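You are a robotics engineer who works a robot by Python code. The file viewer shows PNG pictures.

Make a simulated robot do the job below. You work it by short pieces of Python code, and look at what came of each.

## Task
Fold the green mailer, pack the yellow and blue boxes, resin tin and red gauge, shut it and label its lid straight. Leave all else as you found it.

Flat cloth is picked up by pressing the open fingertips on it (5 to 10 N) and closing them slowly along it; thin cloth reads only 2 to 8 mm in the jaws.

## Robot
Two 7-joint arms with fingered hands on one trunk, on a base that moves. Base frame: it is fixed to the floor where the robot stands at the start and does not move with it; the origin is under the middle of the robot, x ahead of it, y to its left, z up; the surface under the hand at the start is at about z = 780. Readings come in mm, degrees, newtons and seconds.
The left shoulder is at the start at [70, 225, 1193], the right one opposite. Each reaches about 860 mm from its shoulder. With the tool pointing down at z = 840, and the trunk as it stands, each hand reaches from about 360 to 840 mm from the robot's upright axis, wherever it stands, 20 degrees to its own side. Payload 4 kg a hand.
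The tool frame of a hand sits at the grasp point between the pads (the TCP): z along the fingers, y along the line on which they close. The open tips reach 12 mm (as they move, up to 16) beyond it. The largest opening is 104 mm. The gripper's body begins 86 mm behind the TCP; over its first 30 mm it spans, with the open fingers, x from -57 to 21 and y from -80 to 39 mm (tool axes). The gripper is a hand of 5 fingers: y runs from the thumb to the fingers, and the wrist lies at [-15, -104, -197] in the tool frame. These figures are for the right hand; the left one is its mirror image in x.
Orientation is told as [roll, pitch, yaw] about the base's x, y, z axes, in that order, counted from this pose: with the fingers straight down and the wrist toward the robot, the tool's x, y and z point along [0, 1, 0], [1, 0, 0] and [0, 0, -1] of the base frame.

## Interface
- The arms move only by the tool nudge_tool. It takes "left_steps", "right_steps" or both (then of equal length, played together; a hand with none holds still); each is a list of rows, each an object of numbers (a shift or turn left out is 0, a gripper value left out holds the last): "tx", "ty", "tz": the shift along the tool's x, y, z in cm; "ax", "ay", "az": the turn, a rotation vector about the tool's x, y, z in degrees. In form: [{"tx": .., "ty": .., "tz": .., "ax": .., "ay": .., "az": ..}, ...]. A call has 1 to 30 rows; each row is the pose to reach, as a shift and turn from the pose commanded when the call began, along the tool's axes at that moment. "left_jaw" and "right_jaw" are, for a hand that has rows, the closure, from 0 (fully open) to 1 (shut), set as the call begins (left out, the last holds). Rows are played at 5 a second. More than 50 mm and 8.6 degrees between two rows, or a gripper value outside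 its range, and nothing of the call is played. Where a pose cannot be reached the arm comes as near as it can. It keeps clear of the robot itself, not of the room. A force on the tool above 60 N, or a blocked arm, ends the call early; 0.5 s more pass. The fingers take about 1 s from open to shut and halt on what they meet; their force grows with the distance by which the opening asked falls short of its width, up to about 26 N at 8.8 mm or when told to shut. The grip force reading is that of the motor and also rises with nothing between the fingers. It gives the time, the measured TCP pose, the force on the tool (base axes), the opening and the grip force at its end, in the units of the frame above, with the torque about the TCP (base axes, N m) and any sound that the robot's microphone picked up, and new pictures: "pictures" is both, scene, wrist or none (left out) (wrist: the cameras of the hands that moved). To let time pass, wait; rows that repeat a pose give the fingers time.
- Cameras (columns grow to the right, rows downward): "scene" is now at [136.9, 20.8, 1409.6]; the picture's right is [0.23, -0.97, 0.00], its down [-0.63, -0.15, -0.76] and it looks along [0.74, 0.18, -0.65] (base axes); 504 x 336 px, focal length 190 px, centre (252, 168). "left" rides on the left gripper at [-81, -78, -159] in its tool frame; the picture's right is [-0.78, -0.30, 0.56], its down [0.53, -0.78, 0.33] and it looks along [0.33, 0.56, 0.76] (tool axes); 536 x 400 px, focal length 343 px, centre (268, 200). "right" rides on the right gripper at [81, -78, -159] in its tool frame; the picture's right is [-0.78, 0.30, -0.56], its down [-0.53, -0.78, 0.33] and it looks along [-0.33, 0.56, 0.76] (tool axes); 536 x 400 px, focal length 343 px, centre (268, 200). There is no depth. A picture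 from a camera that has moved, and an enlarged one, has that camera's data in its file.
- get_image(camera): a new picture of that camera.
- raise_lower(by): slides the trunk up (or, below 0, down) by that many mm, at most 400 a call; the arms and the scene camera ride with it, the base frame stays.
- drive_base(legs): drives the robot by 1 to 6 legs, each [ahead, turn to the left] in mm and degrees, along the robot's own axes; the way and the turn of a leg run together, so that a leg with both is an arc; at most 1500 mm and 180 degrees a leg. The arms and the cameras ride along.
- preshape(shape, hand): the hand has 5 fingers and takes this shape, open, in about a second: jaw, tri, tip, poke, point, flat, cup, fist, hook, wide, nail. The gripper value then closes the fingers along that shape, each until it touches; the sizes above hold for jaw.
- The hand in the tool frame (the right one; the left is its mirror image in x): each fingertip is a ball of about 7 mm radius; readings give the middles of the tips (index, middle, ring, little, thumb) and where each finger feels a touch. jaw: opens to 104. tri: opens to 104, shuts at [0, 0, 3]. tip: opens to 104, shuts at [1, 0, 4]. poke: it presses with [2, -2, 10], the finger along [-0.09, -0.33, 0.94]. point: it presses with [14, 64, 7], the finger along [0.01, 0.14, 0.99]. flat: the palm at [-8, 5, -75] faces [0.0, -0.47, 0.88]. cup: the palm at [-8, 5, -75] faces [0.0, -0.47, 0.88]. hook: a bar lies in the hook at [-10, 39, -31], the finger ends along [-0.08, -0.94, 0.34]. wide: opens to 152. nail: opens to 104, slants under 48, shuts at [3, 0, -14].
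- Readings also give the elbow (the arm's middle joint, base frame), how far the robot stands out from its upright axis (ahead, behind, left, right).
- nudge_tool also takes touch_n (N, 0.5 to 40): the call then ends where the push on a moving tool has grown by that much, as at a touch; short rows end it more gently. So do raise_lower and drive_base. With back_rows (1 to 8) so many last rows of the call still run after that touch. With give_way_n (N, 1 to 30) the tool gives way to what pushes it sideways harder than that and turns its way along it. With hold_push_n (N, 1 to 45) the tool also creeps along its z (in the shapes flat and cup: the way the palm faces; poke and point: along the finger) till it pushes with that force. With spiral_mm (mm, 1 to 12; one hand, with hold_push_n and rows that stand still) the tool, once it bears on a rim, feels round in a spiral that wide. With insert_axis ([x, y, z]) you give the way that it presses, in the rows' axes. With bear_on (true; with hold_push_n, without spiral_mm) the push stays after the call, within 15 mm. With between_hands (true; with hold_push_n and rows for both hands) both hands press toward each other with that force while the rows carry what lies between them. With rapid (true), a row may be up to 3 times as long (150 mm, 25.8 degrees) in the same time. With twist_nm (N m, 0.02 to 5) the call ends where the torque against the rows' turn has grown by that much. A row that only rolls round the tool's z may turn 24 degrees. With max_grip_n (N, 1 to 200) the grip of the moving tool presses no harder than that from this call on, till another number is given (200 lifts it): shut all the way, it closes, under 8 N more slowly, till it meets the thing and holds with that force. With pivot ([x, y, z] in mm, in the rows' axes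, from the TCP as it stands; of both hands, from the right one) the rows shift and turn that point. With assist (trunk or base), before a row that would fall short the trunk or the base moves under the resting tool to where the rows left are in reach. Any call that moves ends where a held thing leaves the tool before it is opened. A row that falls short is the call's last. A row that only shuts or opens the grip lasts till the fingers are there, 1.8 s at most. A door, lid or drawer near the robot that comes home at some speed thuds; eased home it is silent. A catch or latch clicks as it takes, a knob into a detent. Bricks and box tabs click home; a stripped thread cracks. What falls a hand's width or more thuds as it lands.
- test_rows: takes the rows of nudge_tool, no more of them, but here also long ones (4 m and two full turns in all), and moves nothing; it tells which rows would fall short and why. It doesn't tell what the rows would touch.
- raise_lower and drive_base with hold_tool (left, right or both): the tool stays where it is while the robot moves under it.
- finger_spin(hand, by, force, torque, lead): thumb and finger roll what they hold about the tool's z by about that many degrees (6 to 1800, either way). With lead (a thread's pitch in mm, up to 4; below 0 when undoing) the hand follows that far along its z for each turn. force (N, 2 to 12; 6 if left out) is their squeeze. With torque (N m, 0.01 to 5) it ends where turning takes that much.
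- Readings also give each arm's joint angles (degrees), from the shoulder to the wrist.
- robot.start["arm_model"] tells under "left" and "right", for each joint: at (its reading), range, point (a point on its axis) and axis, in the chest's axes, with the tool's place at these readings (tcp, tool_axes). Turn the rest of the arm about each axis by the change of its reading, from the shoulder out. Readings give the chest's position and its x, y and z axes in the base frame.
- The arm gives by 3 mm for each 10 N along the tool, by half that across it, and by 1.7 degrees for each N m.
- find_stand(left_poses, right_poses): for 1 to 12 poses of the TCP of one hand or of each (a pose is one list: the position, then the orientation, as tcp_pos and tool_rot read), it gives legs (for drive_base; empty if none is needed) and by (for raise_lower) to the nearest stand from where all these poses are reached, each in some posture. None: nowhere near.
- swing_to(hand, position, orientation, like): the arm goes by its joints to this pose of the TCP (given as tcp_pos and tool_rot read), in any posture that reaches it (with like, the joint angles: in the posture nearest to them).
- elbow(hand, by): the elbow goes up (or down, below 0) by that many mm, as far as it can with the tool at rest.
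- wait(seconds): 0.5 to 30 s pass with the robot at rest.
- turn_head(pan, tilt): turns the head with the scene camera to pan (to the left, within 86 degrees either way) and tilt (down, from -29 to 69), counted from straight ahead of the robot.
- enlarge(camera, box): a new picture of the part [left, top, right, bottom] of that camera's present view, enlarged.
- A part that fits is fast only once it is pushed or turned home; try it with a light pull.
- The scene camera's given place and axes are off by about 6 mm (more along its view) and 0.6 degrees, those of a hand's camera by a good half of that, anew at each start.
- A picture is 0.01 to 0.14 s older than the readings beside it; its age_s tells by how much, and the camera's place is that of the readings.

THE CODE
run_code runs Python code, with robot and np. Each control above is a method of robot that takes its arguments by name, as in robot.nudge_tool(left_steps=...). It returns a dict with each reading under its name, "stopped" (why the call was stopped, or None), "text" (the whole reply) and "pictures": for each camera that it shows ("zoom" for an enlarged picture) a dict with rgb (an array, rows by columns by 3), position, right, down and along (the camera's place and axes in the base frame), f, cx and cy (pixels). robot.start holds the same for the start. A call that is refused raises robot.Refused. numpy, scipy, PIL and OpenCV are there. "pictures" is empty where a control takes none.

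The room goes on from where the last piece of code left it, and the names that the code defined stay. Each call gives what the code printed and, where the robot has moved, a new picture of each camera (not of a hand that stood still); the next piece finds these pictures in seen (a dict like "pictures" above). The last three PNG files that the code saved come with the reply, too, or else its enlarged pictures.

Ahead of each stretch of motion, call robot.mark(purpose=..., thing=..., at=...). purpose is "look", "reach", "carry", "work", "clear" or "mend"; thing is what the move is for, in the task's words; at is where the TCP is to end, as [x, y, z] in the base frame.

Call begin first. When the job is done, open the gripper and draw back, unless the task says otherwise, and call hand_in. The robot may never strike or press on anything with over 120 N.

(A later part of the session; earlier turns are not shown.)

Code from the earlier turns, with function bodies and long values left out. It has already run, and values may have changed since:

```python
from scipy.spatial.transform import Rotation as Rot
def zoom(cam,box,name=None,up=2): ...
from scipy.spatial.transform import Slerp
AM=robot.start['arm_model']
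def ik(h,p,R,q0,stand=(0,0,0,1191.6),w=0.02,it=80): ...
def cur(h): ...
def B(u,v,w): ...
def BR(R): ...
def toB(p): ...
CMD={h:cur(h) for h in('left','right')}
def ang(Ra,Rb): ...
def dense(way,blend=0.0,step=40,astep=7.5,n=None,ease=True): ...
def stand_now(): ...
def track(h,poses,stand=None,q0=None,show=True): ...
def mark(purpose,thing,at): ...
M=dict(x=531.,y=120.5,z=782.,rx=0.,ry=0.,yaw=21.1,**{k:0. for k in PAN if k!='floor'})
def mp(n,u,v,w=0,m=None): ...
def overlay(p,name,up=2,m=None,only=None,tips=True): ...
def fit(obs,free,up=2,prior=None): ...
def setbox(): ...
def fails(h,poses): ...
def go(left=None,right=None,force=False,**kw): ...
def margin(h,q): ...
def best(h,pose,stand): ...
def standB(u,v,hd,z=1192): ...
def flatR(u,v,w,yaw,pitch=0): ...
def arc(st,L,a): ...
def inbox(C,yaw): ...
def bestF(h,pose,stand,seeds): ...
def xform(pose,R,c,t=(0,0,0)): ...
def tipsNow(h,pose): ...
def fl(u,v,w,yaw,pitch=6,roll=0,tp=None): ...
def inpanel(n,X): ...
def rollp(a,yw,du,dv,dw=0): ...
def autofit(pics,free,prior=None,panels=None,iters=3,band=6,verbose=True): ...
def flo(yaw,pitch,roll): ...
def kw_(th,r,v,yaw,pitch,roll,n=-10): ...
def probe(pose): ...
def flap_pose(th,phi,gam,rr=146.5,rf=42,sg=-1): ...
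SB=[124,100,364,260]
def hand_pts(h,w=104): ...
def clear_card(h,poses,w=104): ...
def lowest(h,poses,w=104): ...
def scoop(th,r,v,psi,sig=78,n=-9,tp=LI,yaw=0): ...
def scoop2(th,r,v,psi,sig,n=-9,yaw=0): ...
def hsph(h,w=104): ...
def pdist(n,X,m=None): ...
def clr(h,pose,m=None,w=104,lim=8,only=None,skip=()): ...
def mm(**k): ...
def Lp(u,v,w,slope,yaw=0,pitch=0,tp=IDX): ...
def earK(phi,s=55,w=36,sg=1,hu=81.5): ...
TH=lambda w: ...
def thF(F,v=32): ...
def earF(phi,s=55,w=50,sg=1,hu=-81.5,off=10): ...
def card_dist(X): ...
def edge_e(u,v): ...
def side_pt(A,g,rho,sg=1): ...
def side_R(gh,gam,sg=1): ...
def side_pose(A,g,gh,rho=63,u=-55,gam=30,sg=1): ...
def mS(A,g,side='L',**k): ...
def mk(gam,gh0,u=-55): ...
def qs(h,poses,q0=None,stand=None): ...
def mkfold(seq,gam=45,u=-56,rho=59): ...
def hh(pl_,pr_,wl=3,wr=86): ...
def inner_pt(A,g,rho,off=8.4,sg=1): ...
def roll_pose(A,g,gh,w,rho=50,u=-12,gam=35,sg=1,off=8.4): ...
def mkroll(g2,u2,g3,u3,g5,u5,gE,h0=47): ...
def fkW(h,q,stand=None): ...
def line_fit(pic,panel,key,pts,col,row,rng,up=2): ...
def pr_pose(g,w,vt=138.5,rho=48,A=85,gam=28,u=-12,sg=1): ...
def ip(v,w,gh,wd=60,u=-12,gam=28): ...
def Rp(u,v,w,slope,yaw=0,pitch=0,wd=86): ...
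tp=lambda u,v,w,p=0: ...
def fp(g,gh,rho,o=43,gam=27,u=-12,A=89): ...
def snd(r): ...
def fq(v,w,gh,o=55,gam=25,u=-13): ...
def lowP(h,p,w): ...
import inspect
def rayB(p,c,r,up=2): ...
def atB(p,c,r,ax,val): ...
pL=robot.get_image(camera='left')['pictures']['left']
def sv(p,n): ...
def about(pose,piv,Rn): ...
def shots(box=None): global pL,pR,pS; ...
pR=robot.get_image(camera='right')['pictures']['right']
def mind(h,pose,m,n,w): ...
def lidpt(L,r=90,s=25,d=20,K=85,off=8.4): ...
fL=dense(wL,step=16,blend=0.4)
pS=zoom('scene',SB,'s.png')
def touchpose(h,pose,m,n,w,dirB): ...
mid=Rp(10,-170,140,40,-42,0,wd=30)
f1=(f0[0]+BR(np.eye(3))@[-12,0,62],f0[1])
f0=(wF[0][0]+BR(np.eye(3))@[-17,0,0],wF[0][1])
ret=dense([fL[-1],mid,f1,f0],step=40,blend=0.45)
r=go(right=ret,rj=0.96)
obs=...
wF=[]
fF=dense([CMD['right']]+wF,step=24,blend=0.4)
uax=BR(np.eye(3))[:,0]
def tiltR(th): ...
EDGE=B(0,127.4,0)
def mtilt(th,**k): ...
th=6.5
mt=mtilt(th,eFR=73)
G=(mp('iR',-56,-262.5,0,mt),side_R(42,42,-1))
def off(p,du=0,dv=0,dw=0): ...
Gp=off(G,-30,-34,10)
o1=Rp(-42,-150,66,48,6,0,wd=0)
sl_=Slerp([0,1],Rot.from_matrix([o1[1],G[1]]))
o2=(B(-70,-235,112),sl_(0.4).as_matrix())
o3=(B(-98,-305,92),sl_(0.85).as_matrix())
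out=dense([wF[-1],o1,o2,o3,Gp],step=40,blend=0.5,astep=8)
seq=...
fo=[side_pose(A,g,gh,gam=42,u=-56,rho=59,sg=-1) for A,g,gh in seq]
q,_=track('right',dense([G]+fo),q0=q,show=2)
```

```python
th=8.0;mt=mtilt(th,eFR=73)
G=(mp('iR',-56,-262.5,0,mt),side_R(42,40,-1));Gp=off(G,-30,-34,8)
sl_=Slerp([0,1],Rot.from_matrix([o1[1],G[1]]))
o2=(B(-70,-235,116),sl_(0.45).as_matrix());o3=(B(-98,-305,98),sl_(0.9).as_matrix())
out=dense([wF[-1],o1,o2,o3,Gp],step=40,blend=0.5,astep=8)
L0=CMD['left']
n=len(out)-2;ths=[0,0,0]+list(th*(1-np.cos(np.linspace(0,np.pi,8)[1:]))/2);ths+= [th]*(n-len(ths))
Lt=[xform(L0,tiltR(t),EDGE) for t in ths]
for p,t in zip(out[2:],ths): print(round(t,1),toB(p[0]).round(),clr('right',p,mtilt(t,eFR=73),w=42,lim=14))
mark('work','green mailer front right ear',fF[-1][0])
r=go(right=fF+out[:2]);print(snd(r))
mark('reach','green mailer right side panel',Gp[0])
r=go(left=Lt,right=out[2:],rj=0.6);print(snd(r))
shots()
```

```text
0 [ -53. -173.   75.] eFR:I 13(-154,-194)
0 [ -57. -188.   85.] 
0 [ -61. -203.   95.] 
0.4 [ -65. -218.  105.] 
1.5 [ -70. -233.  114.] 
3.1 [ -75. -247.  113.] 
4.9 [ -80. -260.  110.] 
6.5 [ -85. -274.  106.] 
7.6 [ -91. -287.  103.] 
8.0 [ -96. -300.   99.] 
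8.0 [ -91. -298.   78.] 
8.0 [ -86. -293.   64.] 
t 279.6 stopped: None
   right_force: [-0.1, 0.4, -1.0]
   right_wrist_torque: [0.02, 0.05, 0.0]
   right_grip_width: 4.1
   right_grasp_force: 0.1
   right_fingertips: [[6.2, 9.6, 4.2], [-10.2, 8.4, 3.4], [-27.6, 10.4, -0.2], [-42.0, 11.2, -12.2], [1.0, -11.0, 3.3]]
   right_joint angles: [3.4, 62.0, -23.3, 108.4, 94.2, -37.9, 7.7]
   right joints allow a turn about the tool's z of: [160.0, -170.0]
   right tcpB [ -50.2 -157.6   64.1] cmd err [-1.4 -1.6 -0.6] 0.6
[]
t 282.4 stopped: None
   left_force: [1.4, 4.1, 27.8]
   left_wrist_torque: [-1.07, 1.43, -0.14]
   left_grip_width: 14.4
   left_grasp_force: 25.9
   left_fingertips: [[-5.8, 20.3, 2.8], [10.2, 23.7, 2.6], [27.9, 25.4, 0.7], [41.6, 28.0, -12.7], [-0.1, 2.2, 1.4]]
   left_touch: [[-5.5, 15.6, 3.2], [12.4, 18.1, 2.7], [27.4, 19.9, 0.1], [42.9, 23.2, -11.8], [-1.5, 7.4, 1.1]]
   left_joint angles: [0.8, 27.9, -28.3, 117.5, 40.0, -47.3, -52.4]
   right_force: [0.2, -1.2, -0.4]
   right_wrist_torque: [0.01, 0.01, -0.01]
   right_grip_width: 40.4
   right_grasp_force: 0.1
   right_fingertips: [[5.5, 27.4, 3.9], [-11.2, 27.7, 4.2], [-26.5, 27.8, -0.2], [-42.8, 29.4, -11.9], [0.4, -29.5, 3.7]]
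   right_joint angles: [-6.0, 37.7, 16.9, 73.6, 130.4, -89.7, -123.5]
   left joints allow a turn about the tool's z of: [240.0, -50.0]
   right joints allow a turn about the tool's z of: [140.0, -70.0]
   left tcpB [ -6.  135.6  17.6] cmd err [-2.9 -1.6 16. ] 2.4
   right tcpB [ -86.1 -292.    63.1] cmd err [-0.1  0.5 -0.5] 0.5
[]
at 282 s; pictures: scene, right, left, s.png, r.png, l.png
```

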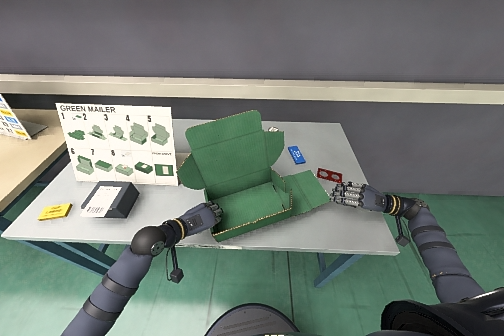

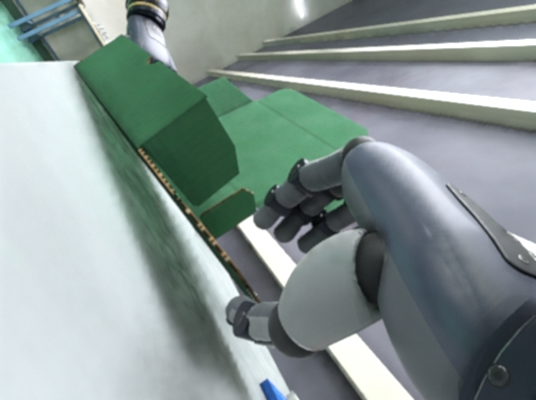

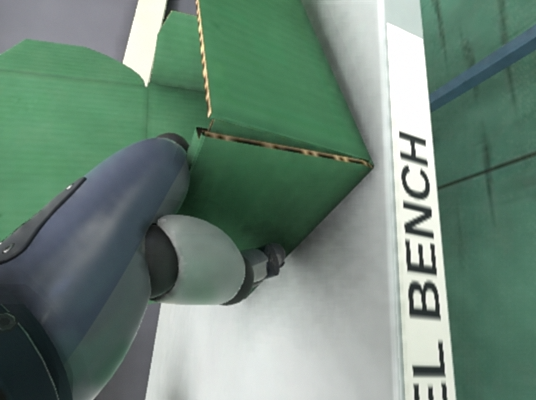

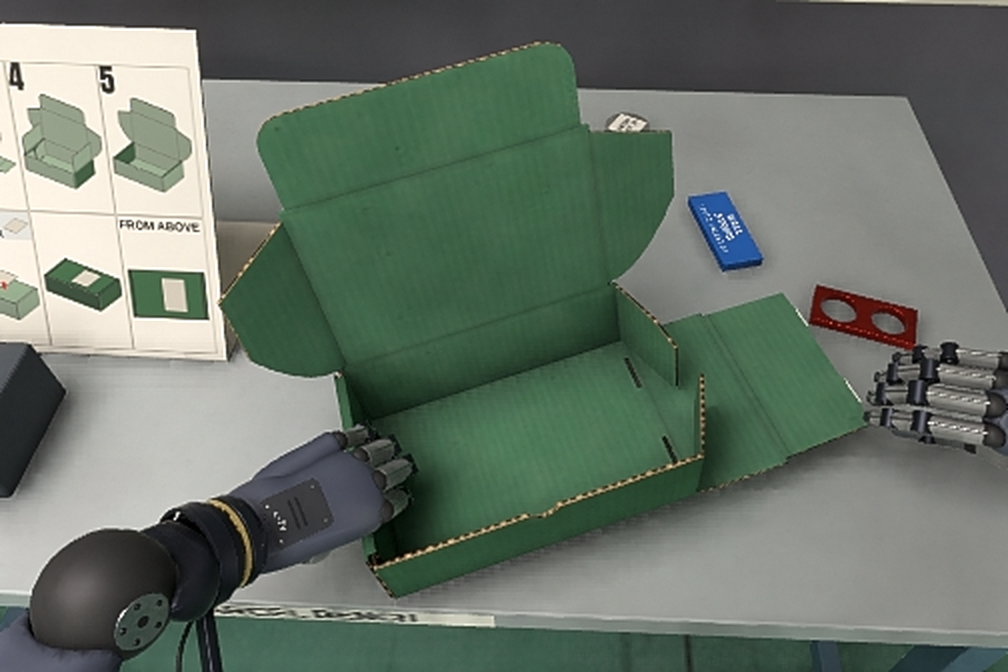

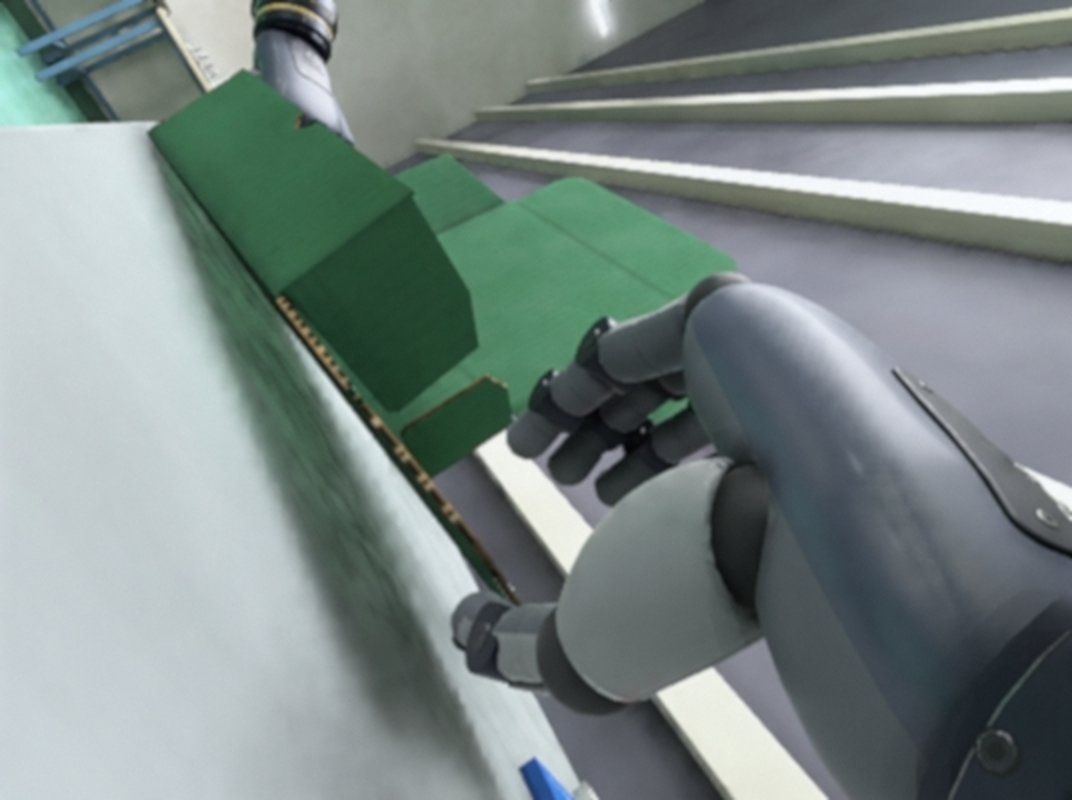

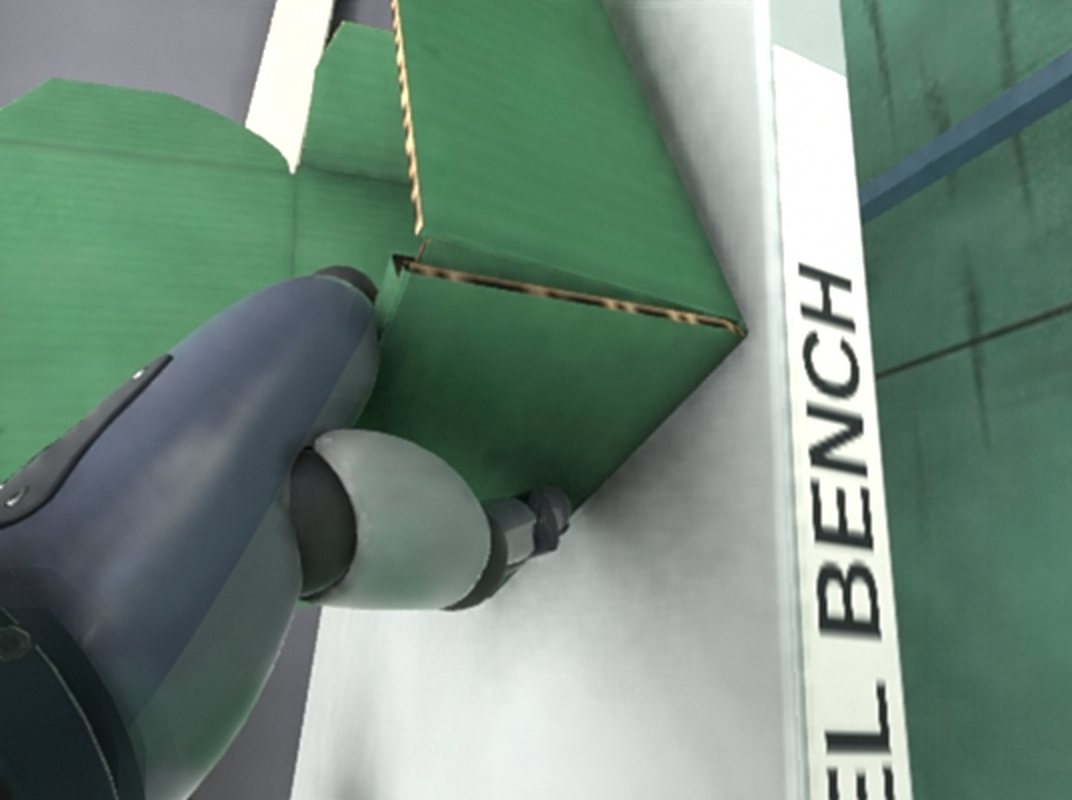

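```python
Mflat=dict(M);M.update(mtilt(8,eFR=73))
obs=[(pS,'floor',(-82.5,125.5,-1),394,598),(pS,'F',(-158.5,122,0),371,567),(pS,'floor',(60,-120,1.4),627,359),(pS,'floor',(27,-120,1.4),639,386),(pS,'floor',(-27,-120,1.4),666,437),(pS,'F',(-158.5,11,0),529,517),(pS,'F',(-158.5,-122,0),700,456),
(pS,'K',(158.5,-122,0),614,283),(pS,'iR',(76,-285,0),781,294),(pS,'iR',(-76,-285,0),868,422),(pS,'oR',(-83,-203.5,0),787,462),(pS,'oR',(83,-203.5,0),700,313),(pS,'eFR',(-140,-200,0),702,376),(pS,'eKR',(88,-200,0),677,385),
(pR,'floor',(-82.5,125.5,-1),149,131),(pR,'F',(-158.5,122,0),245,69),(pR,'F',(-158.5,-123,0),413,193),(pR,'oR',(-83,-127,0),278,299),(pR,'eFR',(-140,-200,0),478,346),(pR,'oR',(-83,-203.5,0),385,428)]
fit(obs,['x','y','z','yaw','rx','eKR','eFR','oR'],prior={'oR':0.5})
print(toB(mp('iR',-56,-262.5)).round(1),toB(G[0]).round(1),toB(mp('floor',0,127.4,-1.4)).round(1))
overlay(pR,'r.png');overlay(pS,'s.png')
```

```text
{'x': 527.0, 'y': 143.9, 'z': 796.8, 'yaw': 32.3, 'rx': -5.7, 'eKR': 71.9, 'eFR': 66.0, 'oR': 0.6} res mm [ 1.7  4.2  1.8  0.4  2.   2.3  2.7  1.4  1.4  2.2  1.1  1.2  2.4  1.1  2.7  1.2  1.6  1.7  2.  15.9]
[ -54.7 -259.7   43.9] [ -56.  -258.5   55.6] [ -1.6 128.3   2.1]
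at 282 s; pictures: r.png, s.png
```

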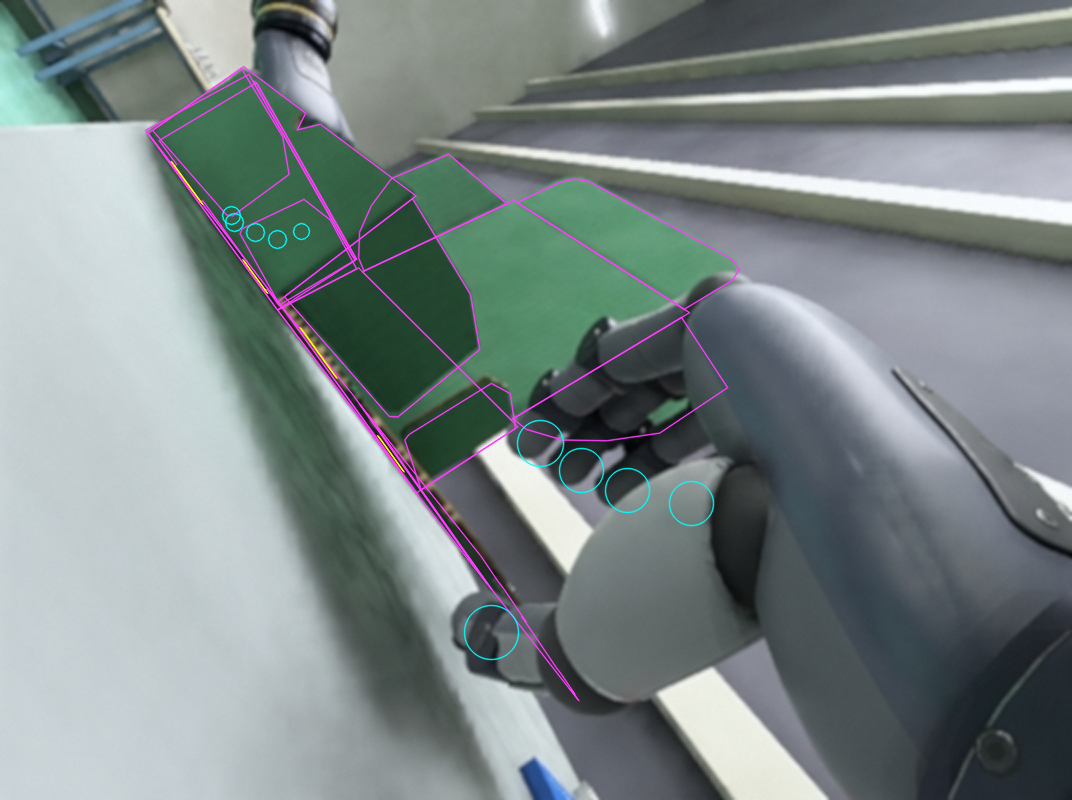

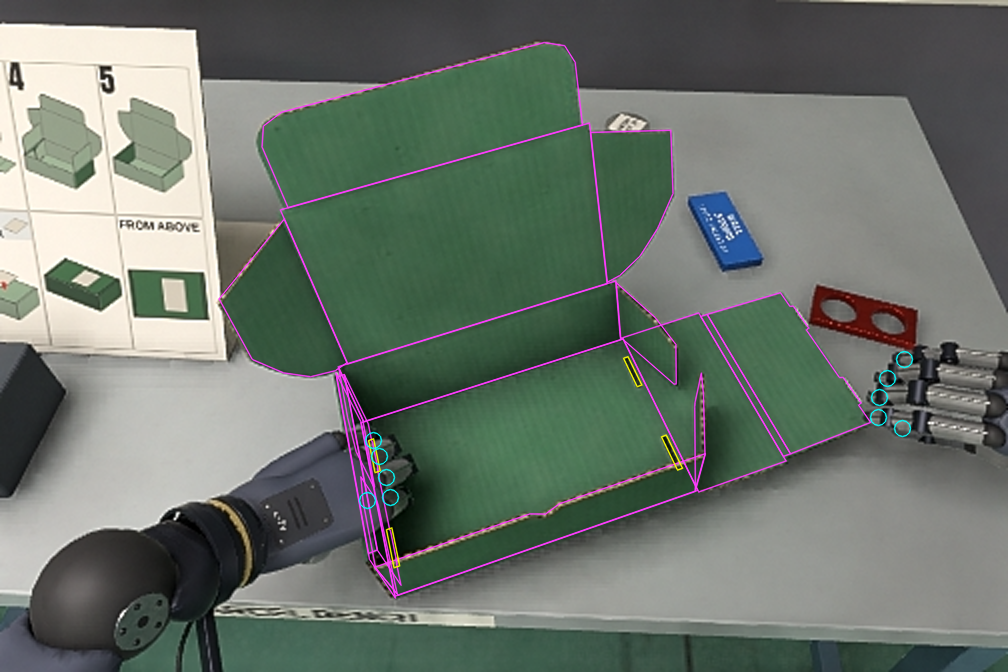

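```python
Mflat.update(x=527.8,y=142.6,yaw=32.2,eKR=72,eFR=66);Mt=dict(M);M.update(Mflat);setbox();uax=BR(np.eye(3))[:,0]
G=(mp('iR',-56,-262.5,0,Mt)+np.array([0,0,3.]),side_R(42,40,-1));print(toB(G[0]))
ap=[off(G,-24,-26,6),off(G,-14,-15,1),off(G,-5,-5,0),G]
for p in ap: print(clr('right',p,Mt,w=42,lim=12))
mark('reach','green mailer right side panel',G[0])
r=go(right=ap,quiet=True)
r=go(right=[G],rj=1,max_grip_n=22)
pS=zoom('scene',SB,'s.png')
```

```text
[ -55.5 -259.6   46.9]


iR:T1 10(-70,-295) table:cam 12
iR:T1 8(-65,-290) table:cam 12
t 285.3 stopped: None
   right_force: [0.5, 0.0, 1.1]
   right_mean force: [-0.17, 0.17, 0.35]
   right_wrist_torque: [0.07, 0.03, 0.02]
   right_grip_width: 5.6
   right_grasp_force: 10.0
   right_fingertips: [[6.2, 9.1, 4.7], [-11.0, 4.6, 3.8], [-28.2, 3.7, 0.0], [-42.2, 6.3, -11.8], [0.2, -15.5, 3.1]]
   right_touch: [[8.5, 4.4, 6.9], -, -, -, [-1.2, -16.9, -20.5]]
   right_joint angles: [-1.3, 34.1, 12.4, 72.3, 126.5, -87.0, -124.1]
   right joints allow a turn about the tool's z of: [130.0, -70.0]
   right tcpB [ -56.5 -260.1   45.8] cmd err [-0.9 -0.5 -1.1] 0.5
at 286 s; pictures: scene, right, s.png
```

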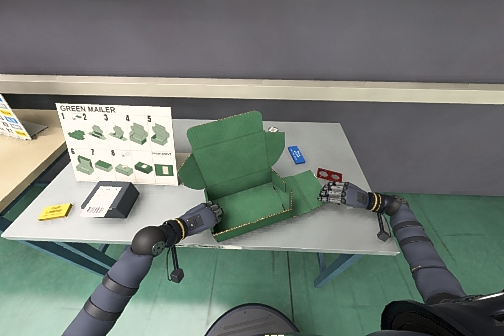

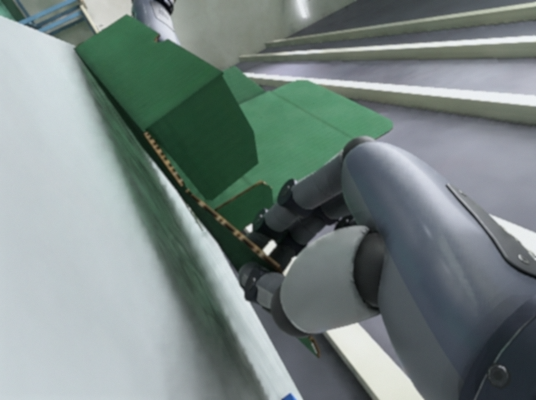

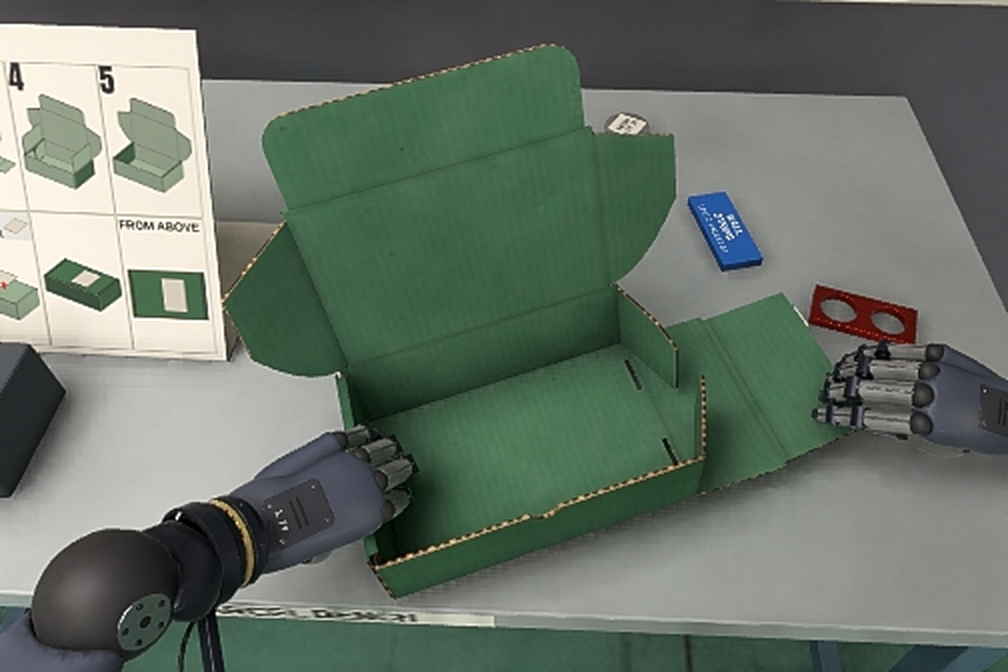

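```python
def fpose(t,A,rel,gh,gam=40): return (mp('iR',-56,-262.5,0,mtilt(t,oR=A,sR=rel/2,iR=rel/2)),side_R(gh,gam,-1))
sq=[(5.0,0,8,42,7.3),(4.0,0,19,44,6.0),(2.8,0,30,49,4.4),(1.5,0,41,55,2.6),(0.4,0,52,62,0.8),(0,0,62,69,-0.6),(0,0,72,76,-1.2),(0,0,82,83,-1.2),(0,0,92,90,-1.2),(0,0,102,97,-1.2)]
fR=[fpose(*s[:4]) for s in sq];fLh=[xform(L0,tiltR(s[4]),EDGE) for s in sq]
for s,p in zip(sq,fR): print(s,toB(p[0]).round(1),clr('right',p,mtilt(s[0],oR=0,sR=s[2]/2,iR=s[2]/2),w=3,lim=12,skip=('iR',)))
mark('work','green mailer right inner wall',fR[-1][0])
r=go(left=fLh,right=fR);print(snd(r))
shots()
```

```text
(5.0, 0, 8, 42, 7.3) [ -56.  -259.7   43. ] table:cam 8
(4.0, 0, 19, 44, 6.0) [ -56.  -257.2   46.5] 
(2.8, 0, 30, 49, 4.4) [ -56.  -253.4   48. ] 
(1.5, 0, 41, 55, 2.6) [ -56.  -248.1   48. ] 
(0.4, 0, 52, 62, 0.8) [ -56.  -241.3   48.2] 
(0, 0, 62, 69, -0.6) [ -56.  -233.7   51.1] 
(0, 0, 72, 76, -1.2) [ -56.  -225.    55.2] 
(0, 0, 82, 83, -1.2) [ -56.  -215.7   57.7] 
(0, 0, 92, 90, -1.2) [ -56.  -206.2   58.5] 
(0, 0, 102, 97, -1.2) [ -56.  -196.7   57.8] 
t 288.0 stopped: None
   left_force: [-0.2, 3.8, 28.9]
   left_wrist_torque: [-1.35, 1.25, -0.07]
   left_grip_width: 15.1
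   left_grasp_force: 25.6
   left_fingertips: [[-5.8, 20.3, 2.8], [10.2, 23.7, 2.6], [27.9, 25.4, 0.7], [41.6, 28.0, -12.7], [0.2, 3.4, 0.1]]
   left_touch: [[-6.3, 16.2, 2.6], [12.2, 18.7, 2.7], [27.9, 19.2, -0.2], -, [-0.7, 6.9, 0.2]]
   left_joint angles: [3.6, 24.5, -30.4, 119.0, 30.6, -57.8, -49.5]
   right_force: [1.9, -3.1, 4.1]
   right_wrist_torque: [-0.09, -0.08, 0.09]
   right_grip_width: 0.5
   right_grasp_force: 21.8
   right_fingertips: [[1.7, 2.9, 3.2], [-12.1, 2.7, 2.4], [-26.8, 2.7, 1.1], [-42.8, 2.2, -11.7], [-1.1, -10.6, 2.4]]
   right_touch: [[2.4, -1.6, 2.7], [-10.2, -2.8, 3.2], [-27.0, -4.0, 0.6], -, [-2.9, -4.8, 1.8]]
   right_joint angles: [-8.9, 48.2, -1.9, 119.8, 72.5, -60.0, -94.7]
   left joints allow a turn about the tool's z of: [240.0, -50.0]
   right joints allow a turn about the tool's z of: [90.0, -200.0]
   left tcpB [ -3.8 133.9  19.1] cmd err [-2.2 -2.7 15.9] 2.8
   right tcpB [ -55.9 -198.6   58.7] cmd err [ 0.1 -1.9  0.9] 0.6
[]
at 288 s; pictures: scene, right, left, s.png, r.png, l.png
```

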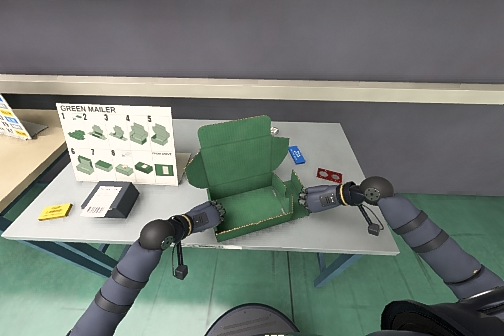

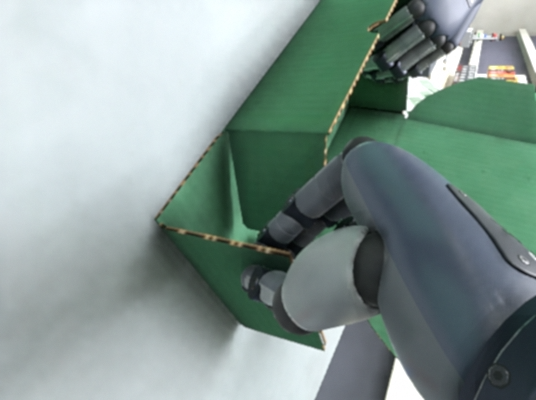

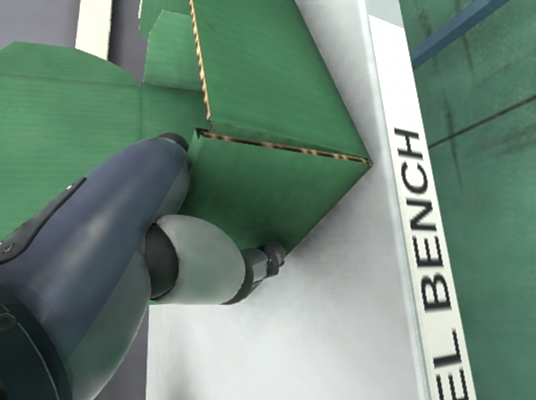

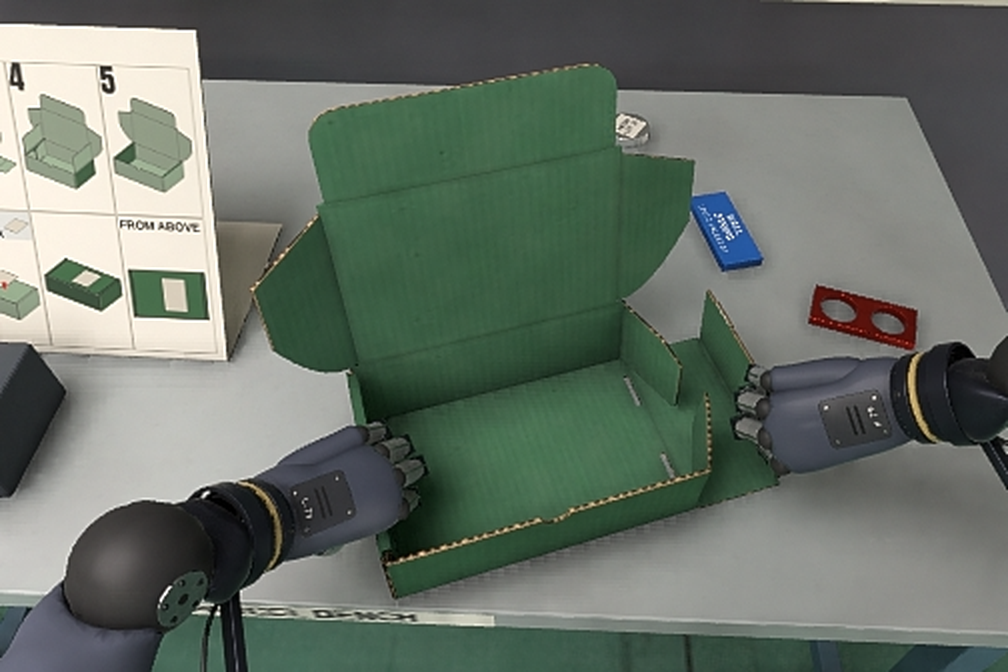

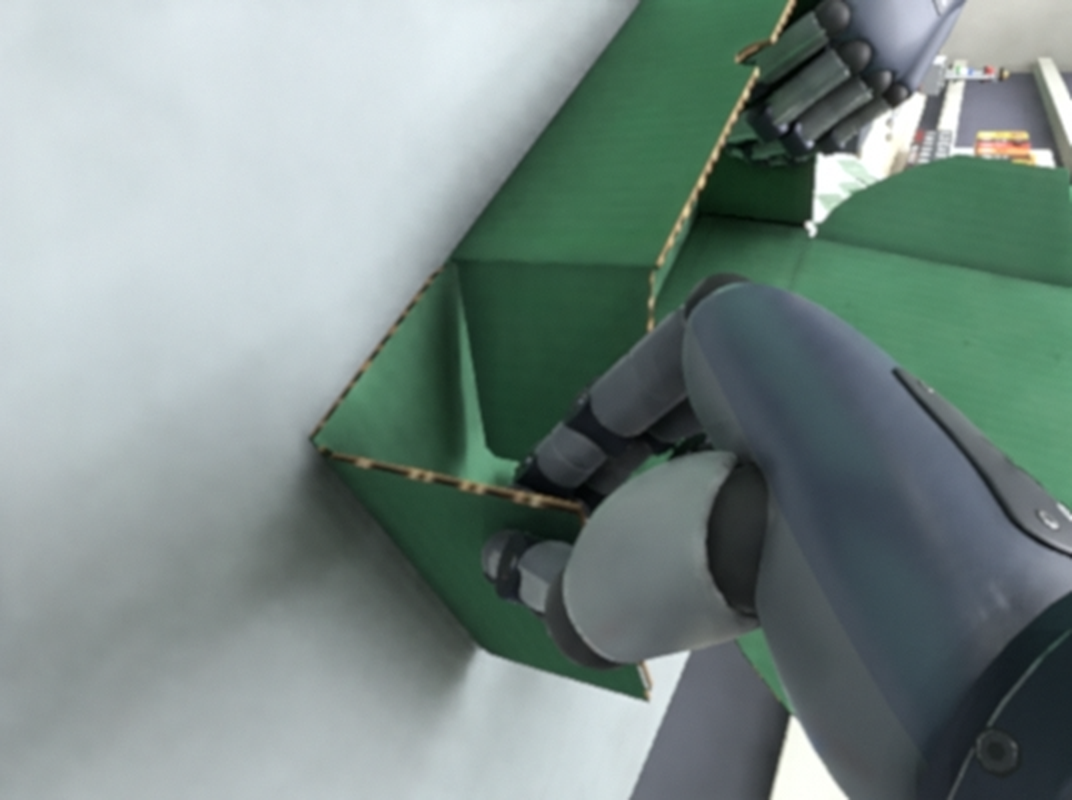

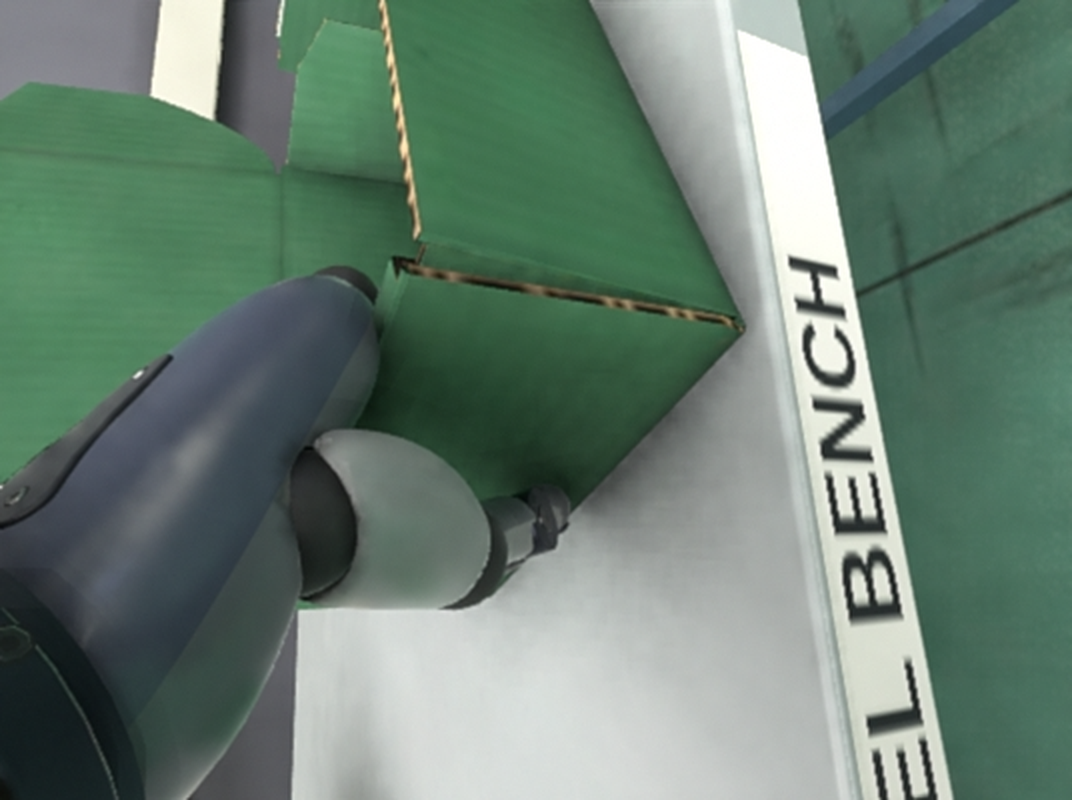

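```python
def fpose(t,A,rel,gh,gam=40):
    R=side_R(gh,gam,-1);return (mp('iR',-56,-262.5,0,mtilt(t,oR=A,sR=rel/2,iR=rel/2))+R@np.array([0,3,0.]),R)
sq=[(0,7,103,103),(0,15,101,109),(0,24,98,114),(0,33,95,119),(0,42,92,124)]
fR=[fpose(*s) for s in sq]
for s,p in zip(sq,fR): print(s,toB(p[0]).round(1),clr('right',p,mm(oR=s[1],sR=s[2]/2,iR=s[2]/2,eFR=72),w=3,lim=12,skip=('iR',)))
mark('work','green mailer right side wall',fR[-1][0])
r=go(right=fR);print(snd(r))
shots()
```

```text
(0, 7, 103, 103) [ -56.  -185.4   65. ] 
(0, 15, 101, 109) [ -56.  -177.7   73.6] eFR:I2 10(-166,-136)
(0, 24, 98, 114) [ -56.  -168.1   82.4] F:I2 8(-172,-134) eFR:I1 7(-168,-140)
(0, 33, 95, 119) [ -56.  -157.1   89.9] F:I2 9(-176,-122) eFR:I1 5(-165,-149)
(0, 42, 92, 124) [ -56.  -144.9   95.8] F:I1 11(-176,-116) eFR:I 4(-163,-158)
t 289.7 stopped: None
   right_force: [8.7, -23.9, 9.1]
   right_wrist_torque: [0.3, 0.37, 0.24]
   right_grip_width: 0.2
   right_grasp_force: 21.9
   right_fingertips: [[3.8, -1.5, 1.4], [-10.6, -3.6, 0.7], [-27.9, -1.5, -0.1], [-42.8, 2.2, -11.7], [1.2, -14.5, 3.2]]
   right_touch: [[4.2, -5.7, 1.3], [-8.7, 25.4, -11.2], [-26.4, -8.2, 0.0], -, [0.7, -10.3, 2.5]]
   right_joint angles: [10.6, 42.7, -25.1, 134.2, 35.4, -85.6, -73.1]
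   right joints allow a turn about the tool's z of: [90.0, -170.0]
   right tcpB [ -57.2 -155.1   97.9] cmd err [ -1.2 -10.2   2.1] 0.8
[]
at 290 s; pictures: scene, right, left, s.png, r.png, l.png
```

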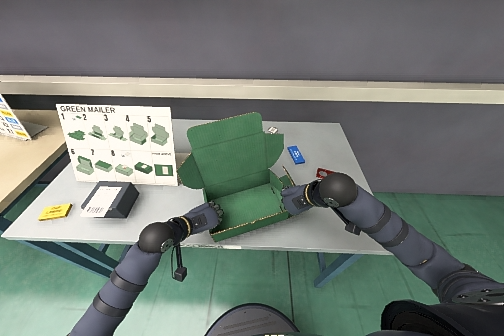

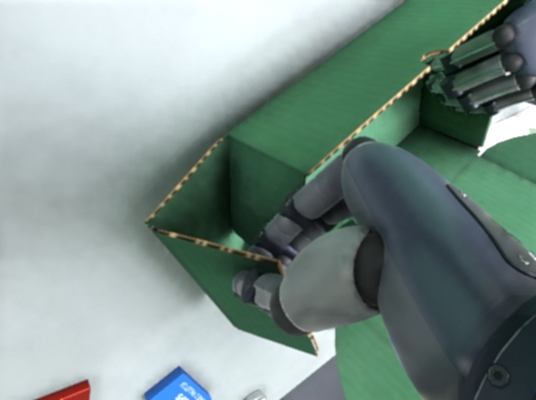

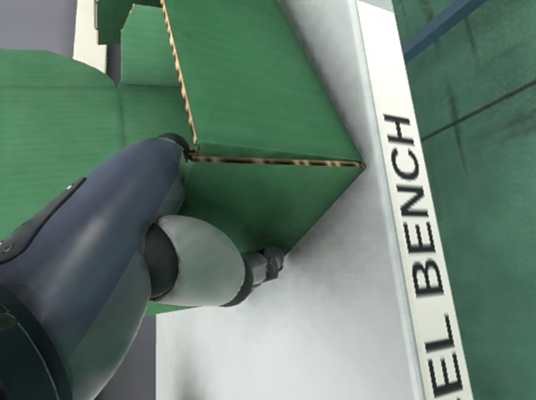

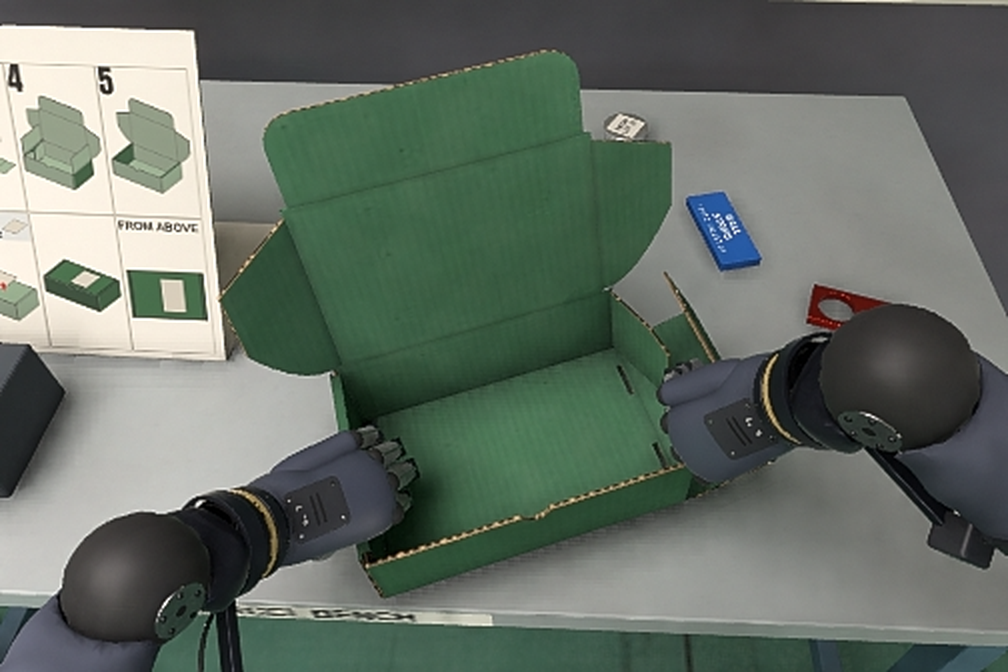

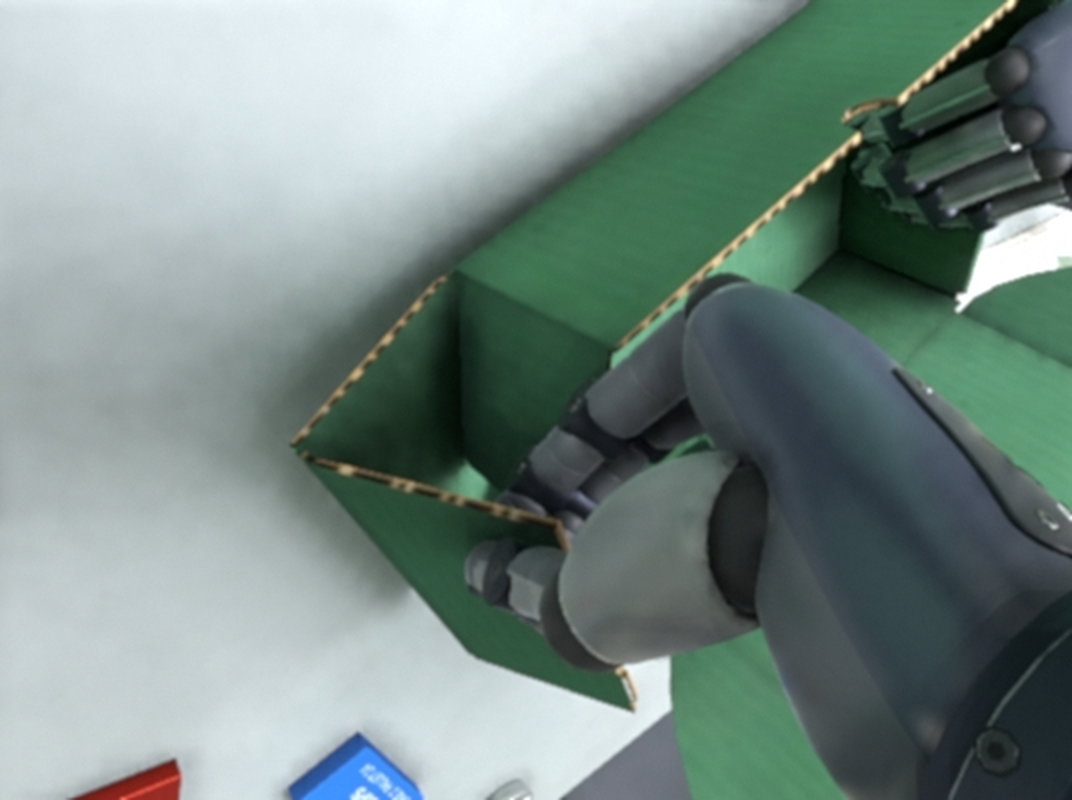

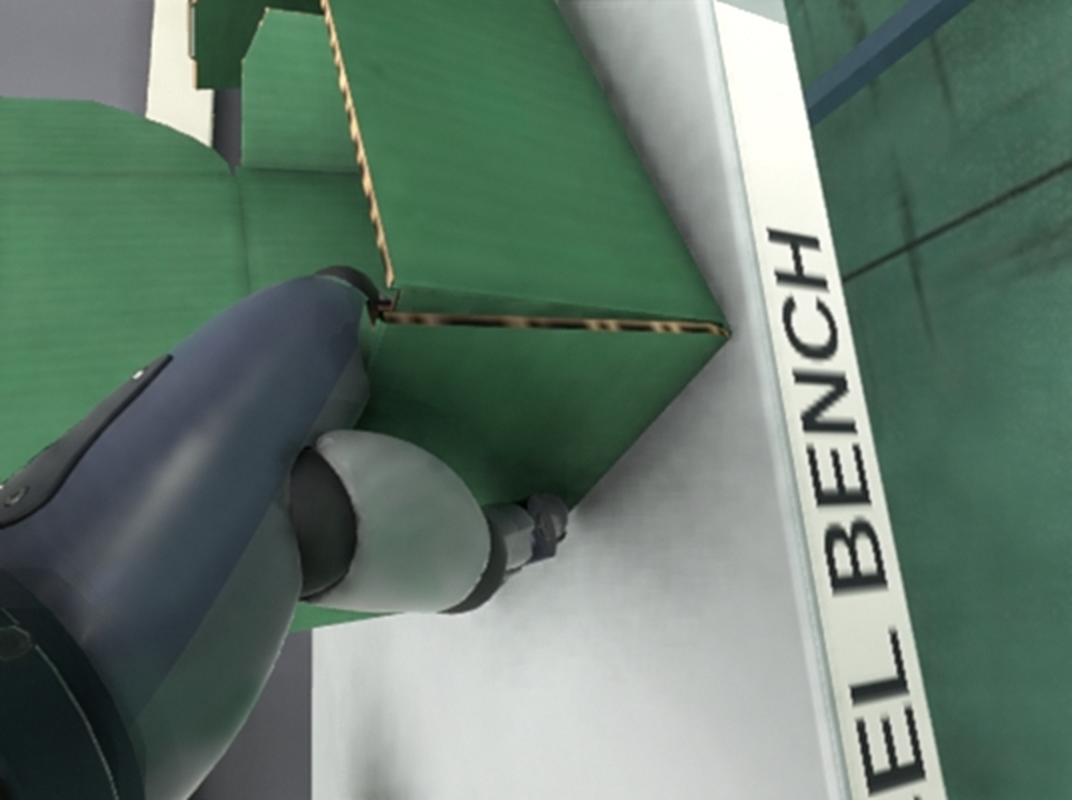

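```python
Mflat=dict(M);M.update(mtilt(5,oR=22,sR=48,iR=48))
obs=[(pS,'floor',(-82.5,125.5,-1),383,598),(pS,'F',(-158.5,122,0),367,566),(pS,'floor',(60,-120,1.4),619,366),(pS,'floor',(27,-120,1.4),632,393),(pS,'floor',(-27,-120,1.4),654,444),(pS,'F',(-158.5,11,0),521,518),
(pS,'K',(158.5,-122,0),610,290),(pS,'iR',(76,-285,0),665,272),(pS,'eKR',(152.5,-175,0),652,330),(pS,'eKR',(140,-200,0),666,352),
(pL,'floor',(-82.5,125.5,-1),729,333),(pL,'F',(-158.5,122,0),391,283),(pL,'K',(158.5,-122,0),236,176),(pL,'eKR',(140,-200,0),268,9),(pL,'iR',(76,-285,0),197,88),
(pR,'F',(-158.5,-123,0),613,349),(pR,'oR',(-83,-127,0),443,278),(pR,'oR',(-83,-203.5,0),293,443),(pR,'iR',(-76,-285,0),558,525),(pR,'iR',(76,-285,0),634,710),(pR,'iR',(78.5,-210,0),473,656),(pR,'eFR',(-85,-197,0),466,453),(pR,'K',(158.5,122,0),958,303)]
fit(obs,['x','y','z','yaw','rx','eKR','eFR','oR','iR','F','K'])
overlay(pR,'r.png');overlay(pS,'s.png');print(tipsNow('right',cur('right')).round(0))
r=robot.wait(seconds=0.5) if False else None
```

```text
{'x': 525.4, 'y': 148.6, 'z': 789.7, 'yaw': 31.5, 'rx': -3.8, 'eKR': 73.0, 'eFR': 64.5, 'oR': 16.5, 'iR': 53.2, 'F': 84.1, 'K': 83.3} res mm [2.2 1.6 0.3 1.2 1.1 1.  0.5 2.3 4.  2.2 3.9 0.4 3.8 1.9 2.7 2.3 3.1 1.6 0.9 1.2 3.9 1.3 3.2]
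[[ -59. -158.   96.]
 [ -49. -155.  105.]
 [ -36. -147.  114.]
 [ -31. -133.  127.]
 [ -56. -169.  103.]]
at 290 s; pictures: r.png, s.png
```

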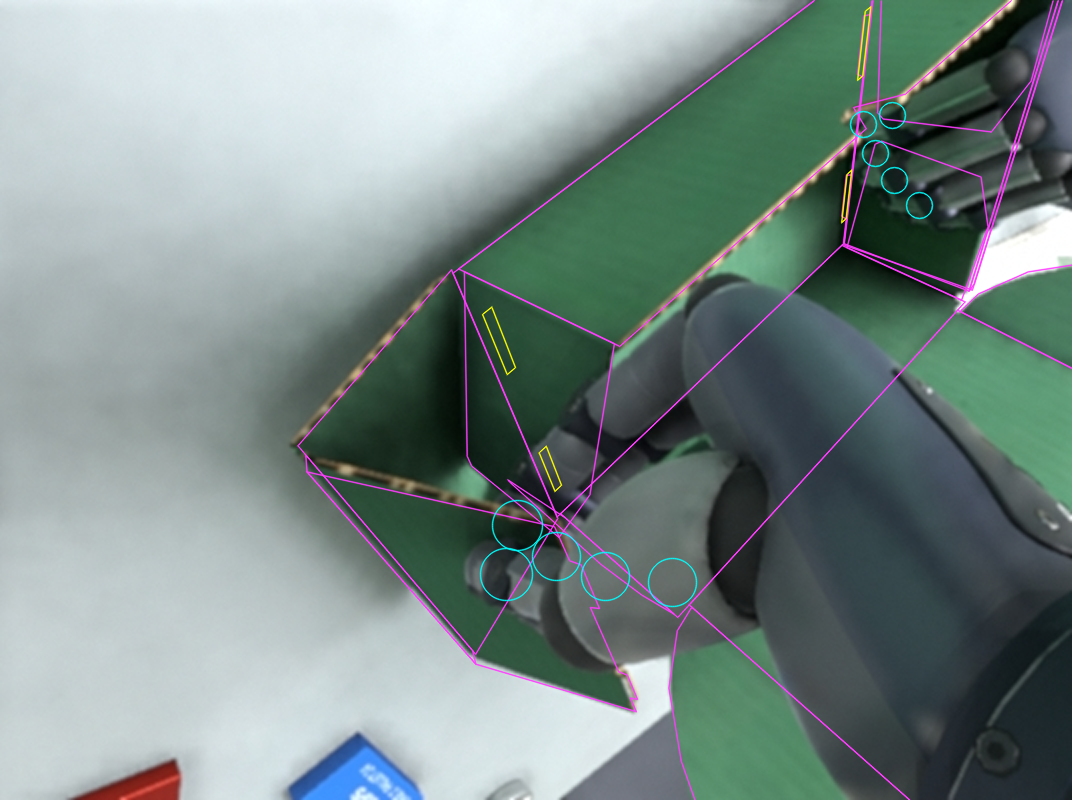

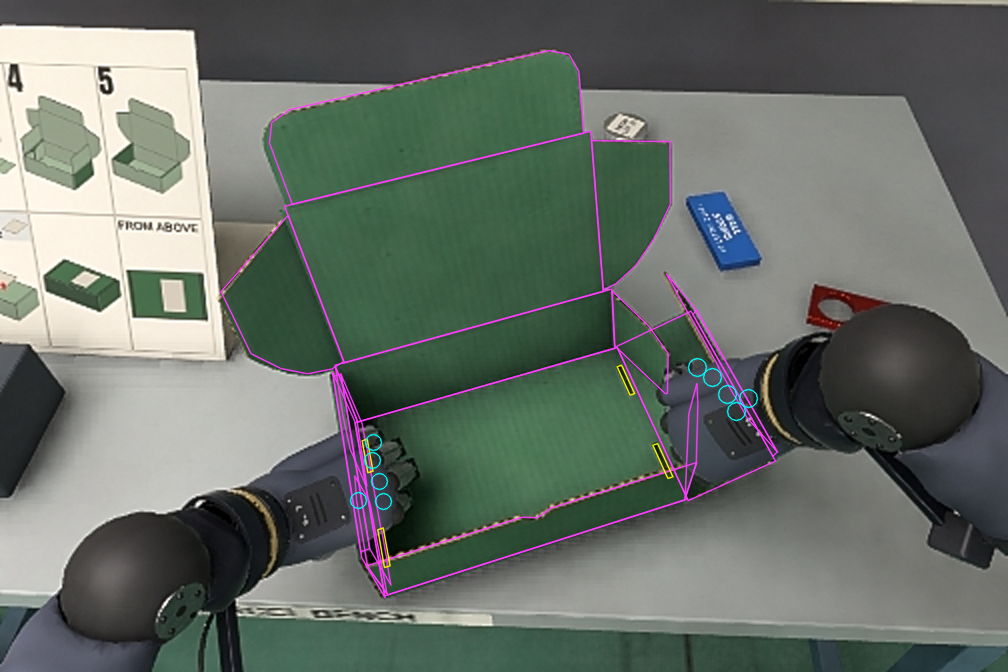

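```python
Mjam=dict(M);M.update(Mflat)
bk=[fpose(0,33,95,119),fpose(0,24,97,113),fpose(0,14,97,106),fpose(0,4,96,100)]
bk=[off(p,0,d,0) for p,d in zip(bk,(0,1,2,2))]
mark('mend','green mailer right side wall',bk[-1][0])
r=go(right=bk);print(snd(r))
shots()
```

```text
t 291.0 stopped: None
   right_force: [-0.3, -2.3, 0.9]
   right_wrist_torque: [0.03, 0.0, 0.0]
   right_grip_width: 0.9
   right_grasp_force: 21.9
   right_fingertips: [[7.3, 1.7, 2.2], [-9.8, 0.0, 1.0], [-27.3, -2.3, -0.9], [-42.8, 2.2, -11.7], [2.7, -11.4, 2.6]]
   right_touch: [[8.3, -2.7, 2.3], [-10.1, -4.7, 2.3], [-26.8, -8.4, -0.4], -, [2.4, -6.9, 1.7]]
   right_joint angles: [-7.8, 50.2, -4.5, 122.0, 69.0, -59.3, -90.7]
   right joints allow a turn about the tool's z of: [90.0, -200.0]
   right tcpB [ -58.3 -194.2   63.8] cmd err [-2.3 -0.9  0.7] 0.7
[]
at 291 s; pictures: scene, right, s.png, r.png, l.png
```

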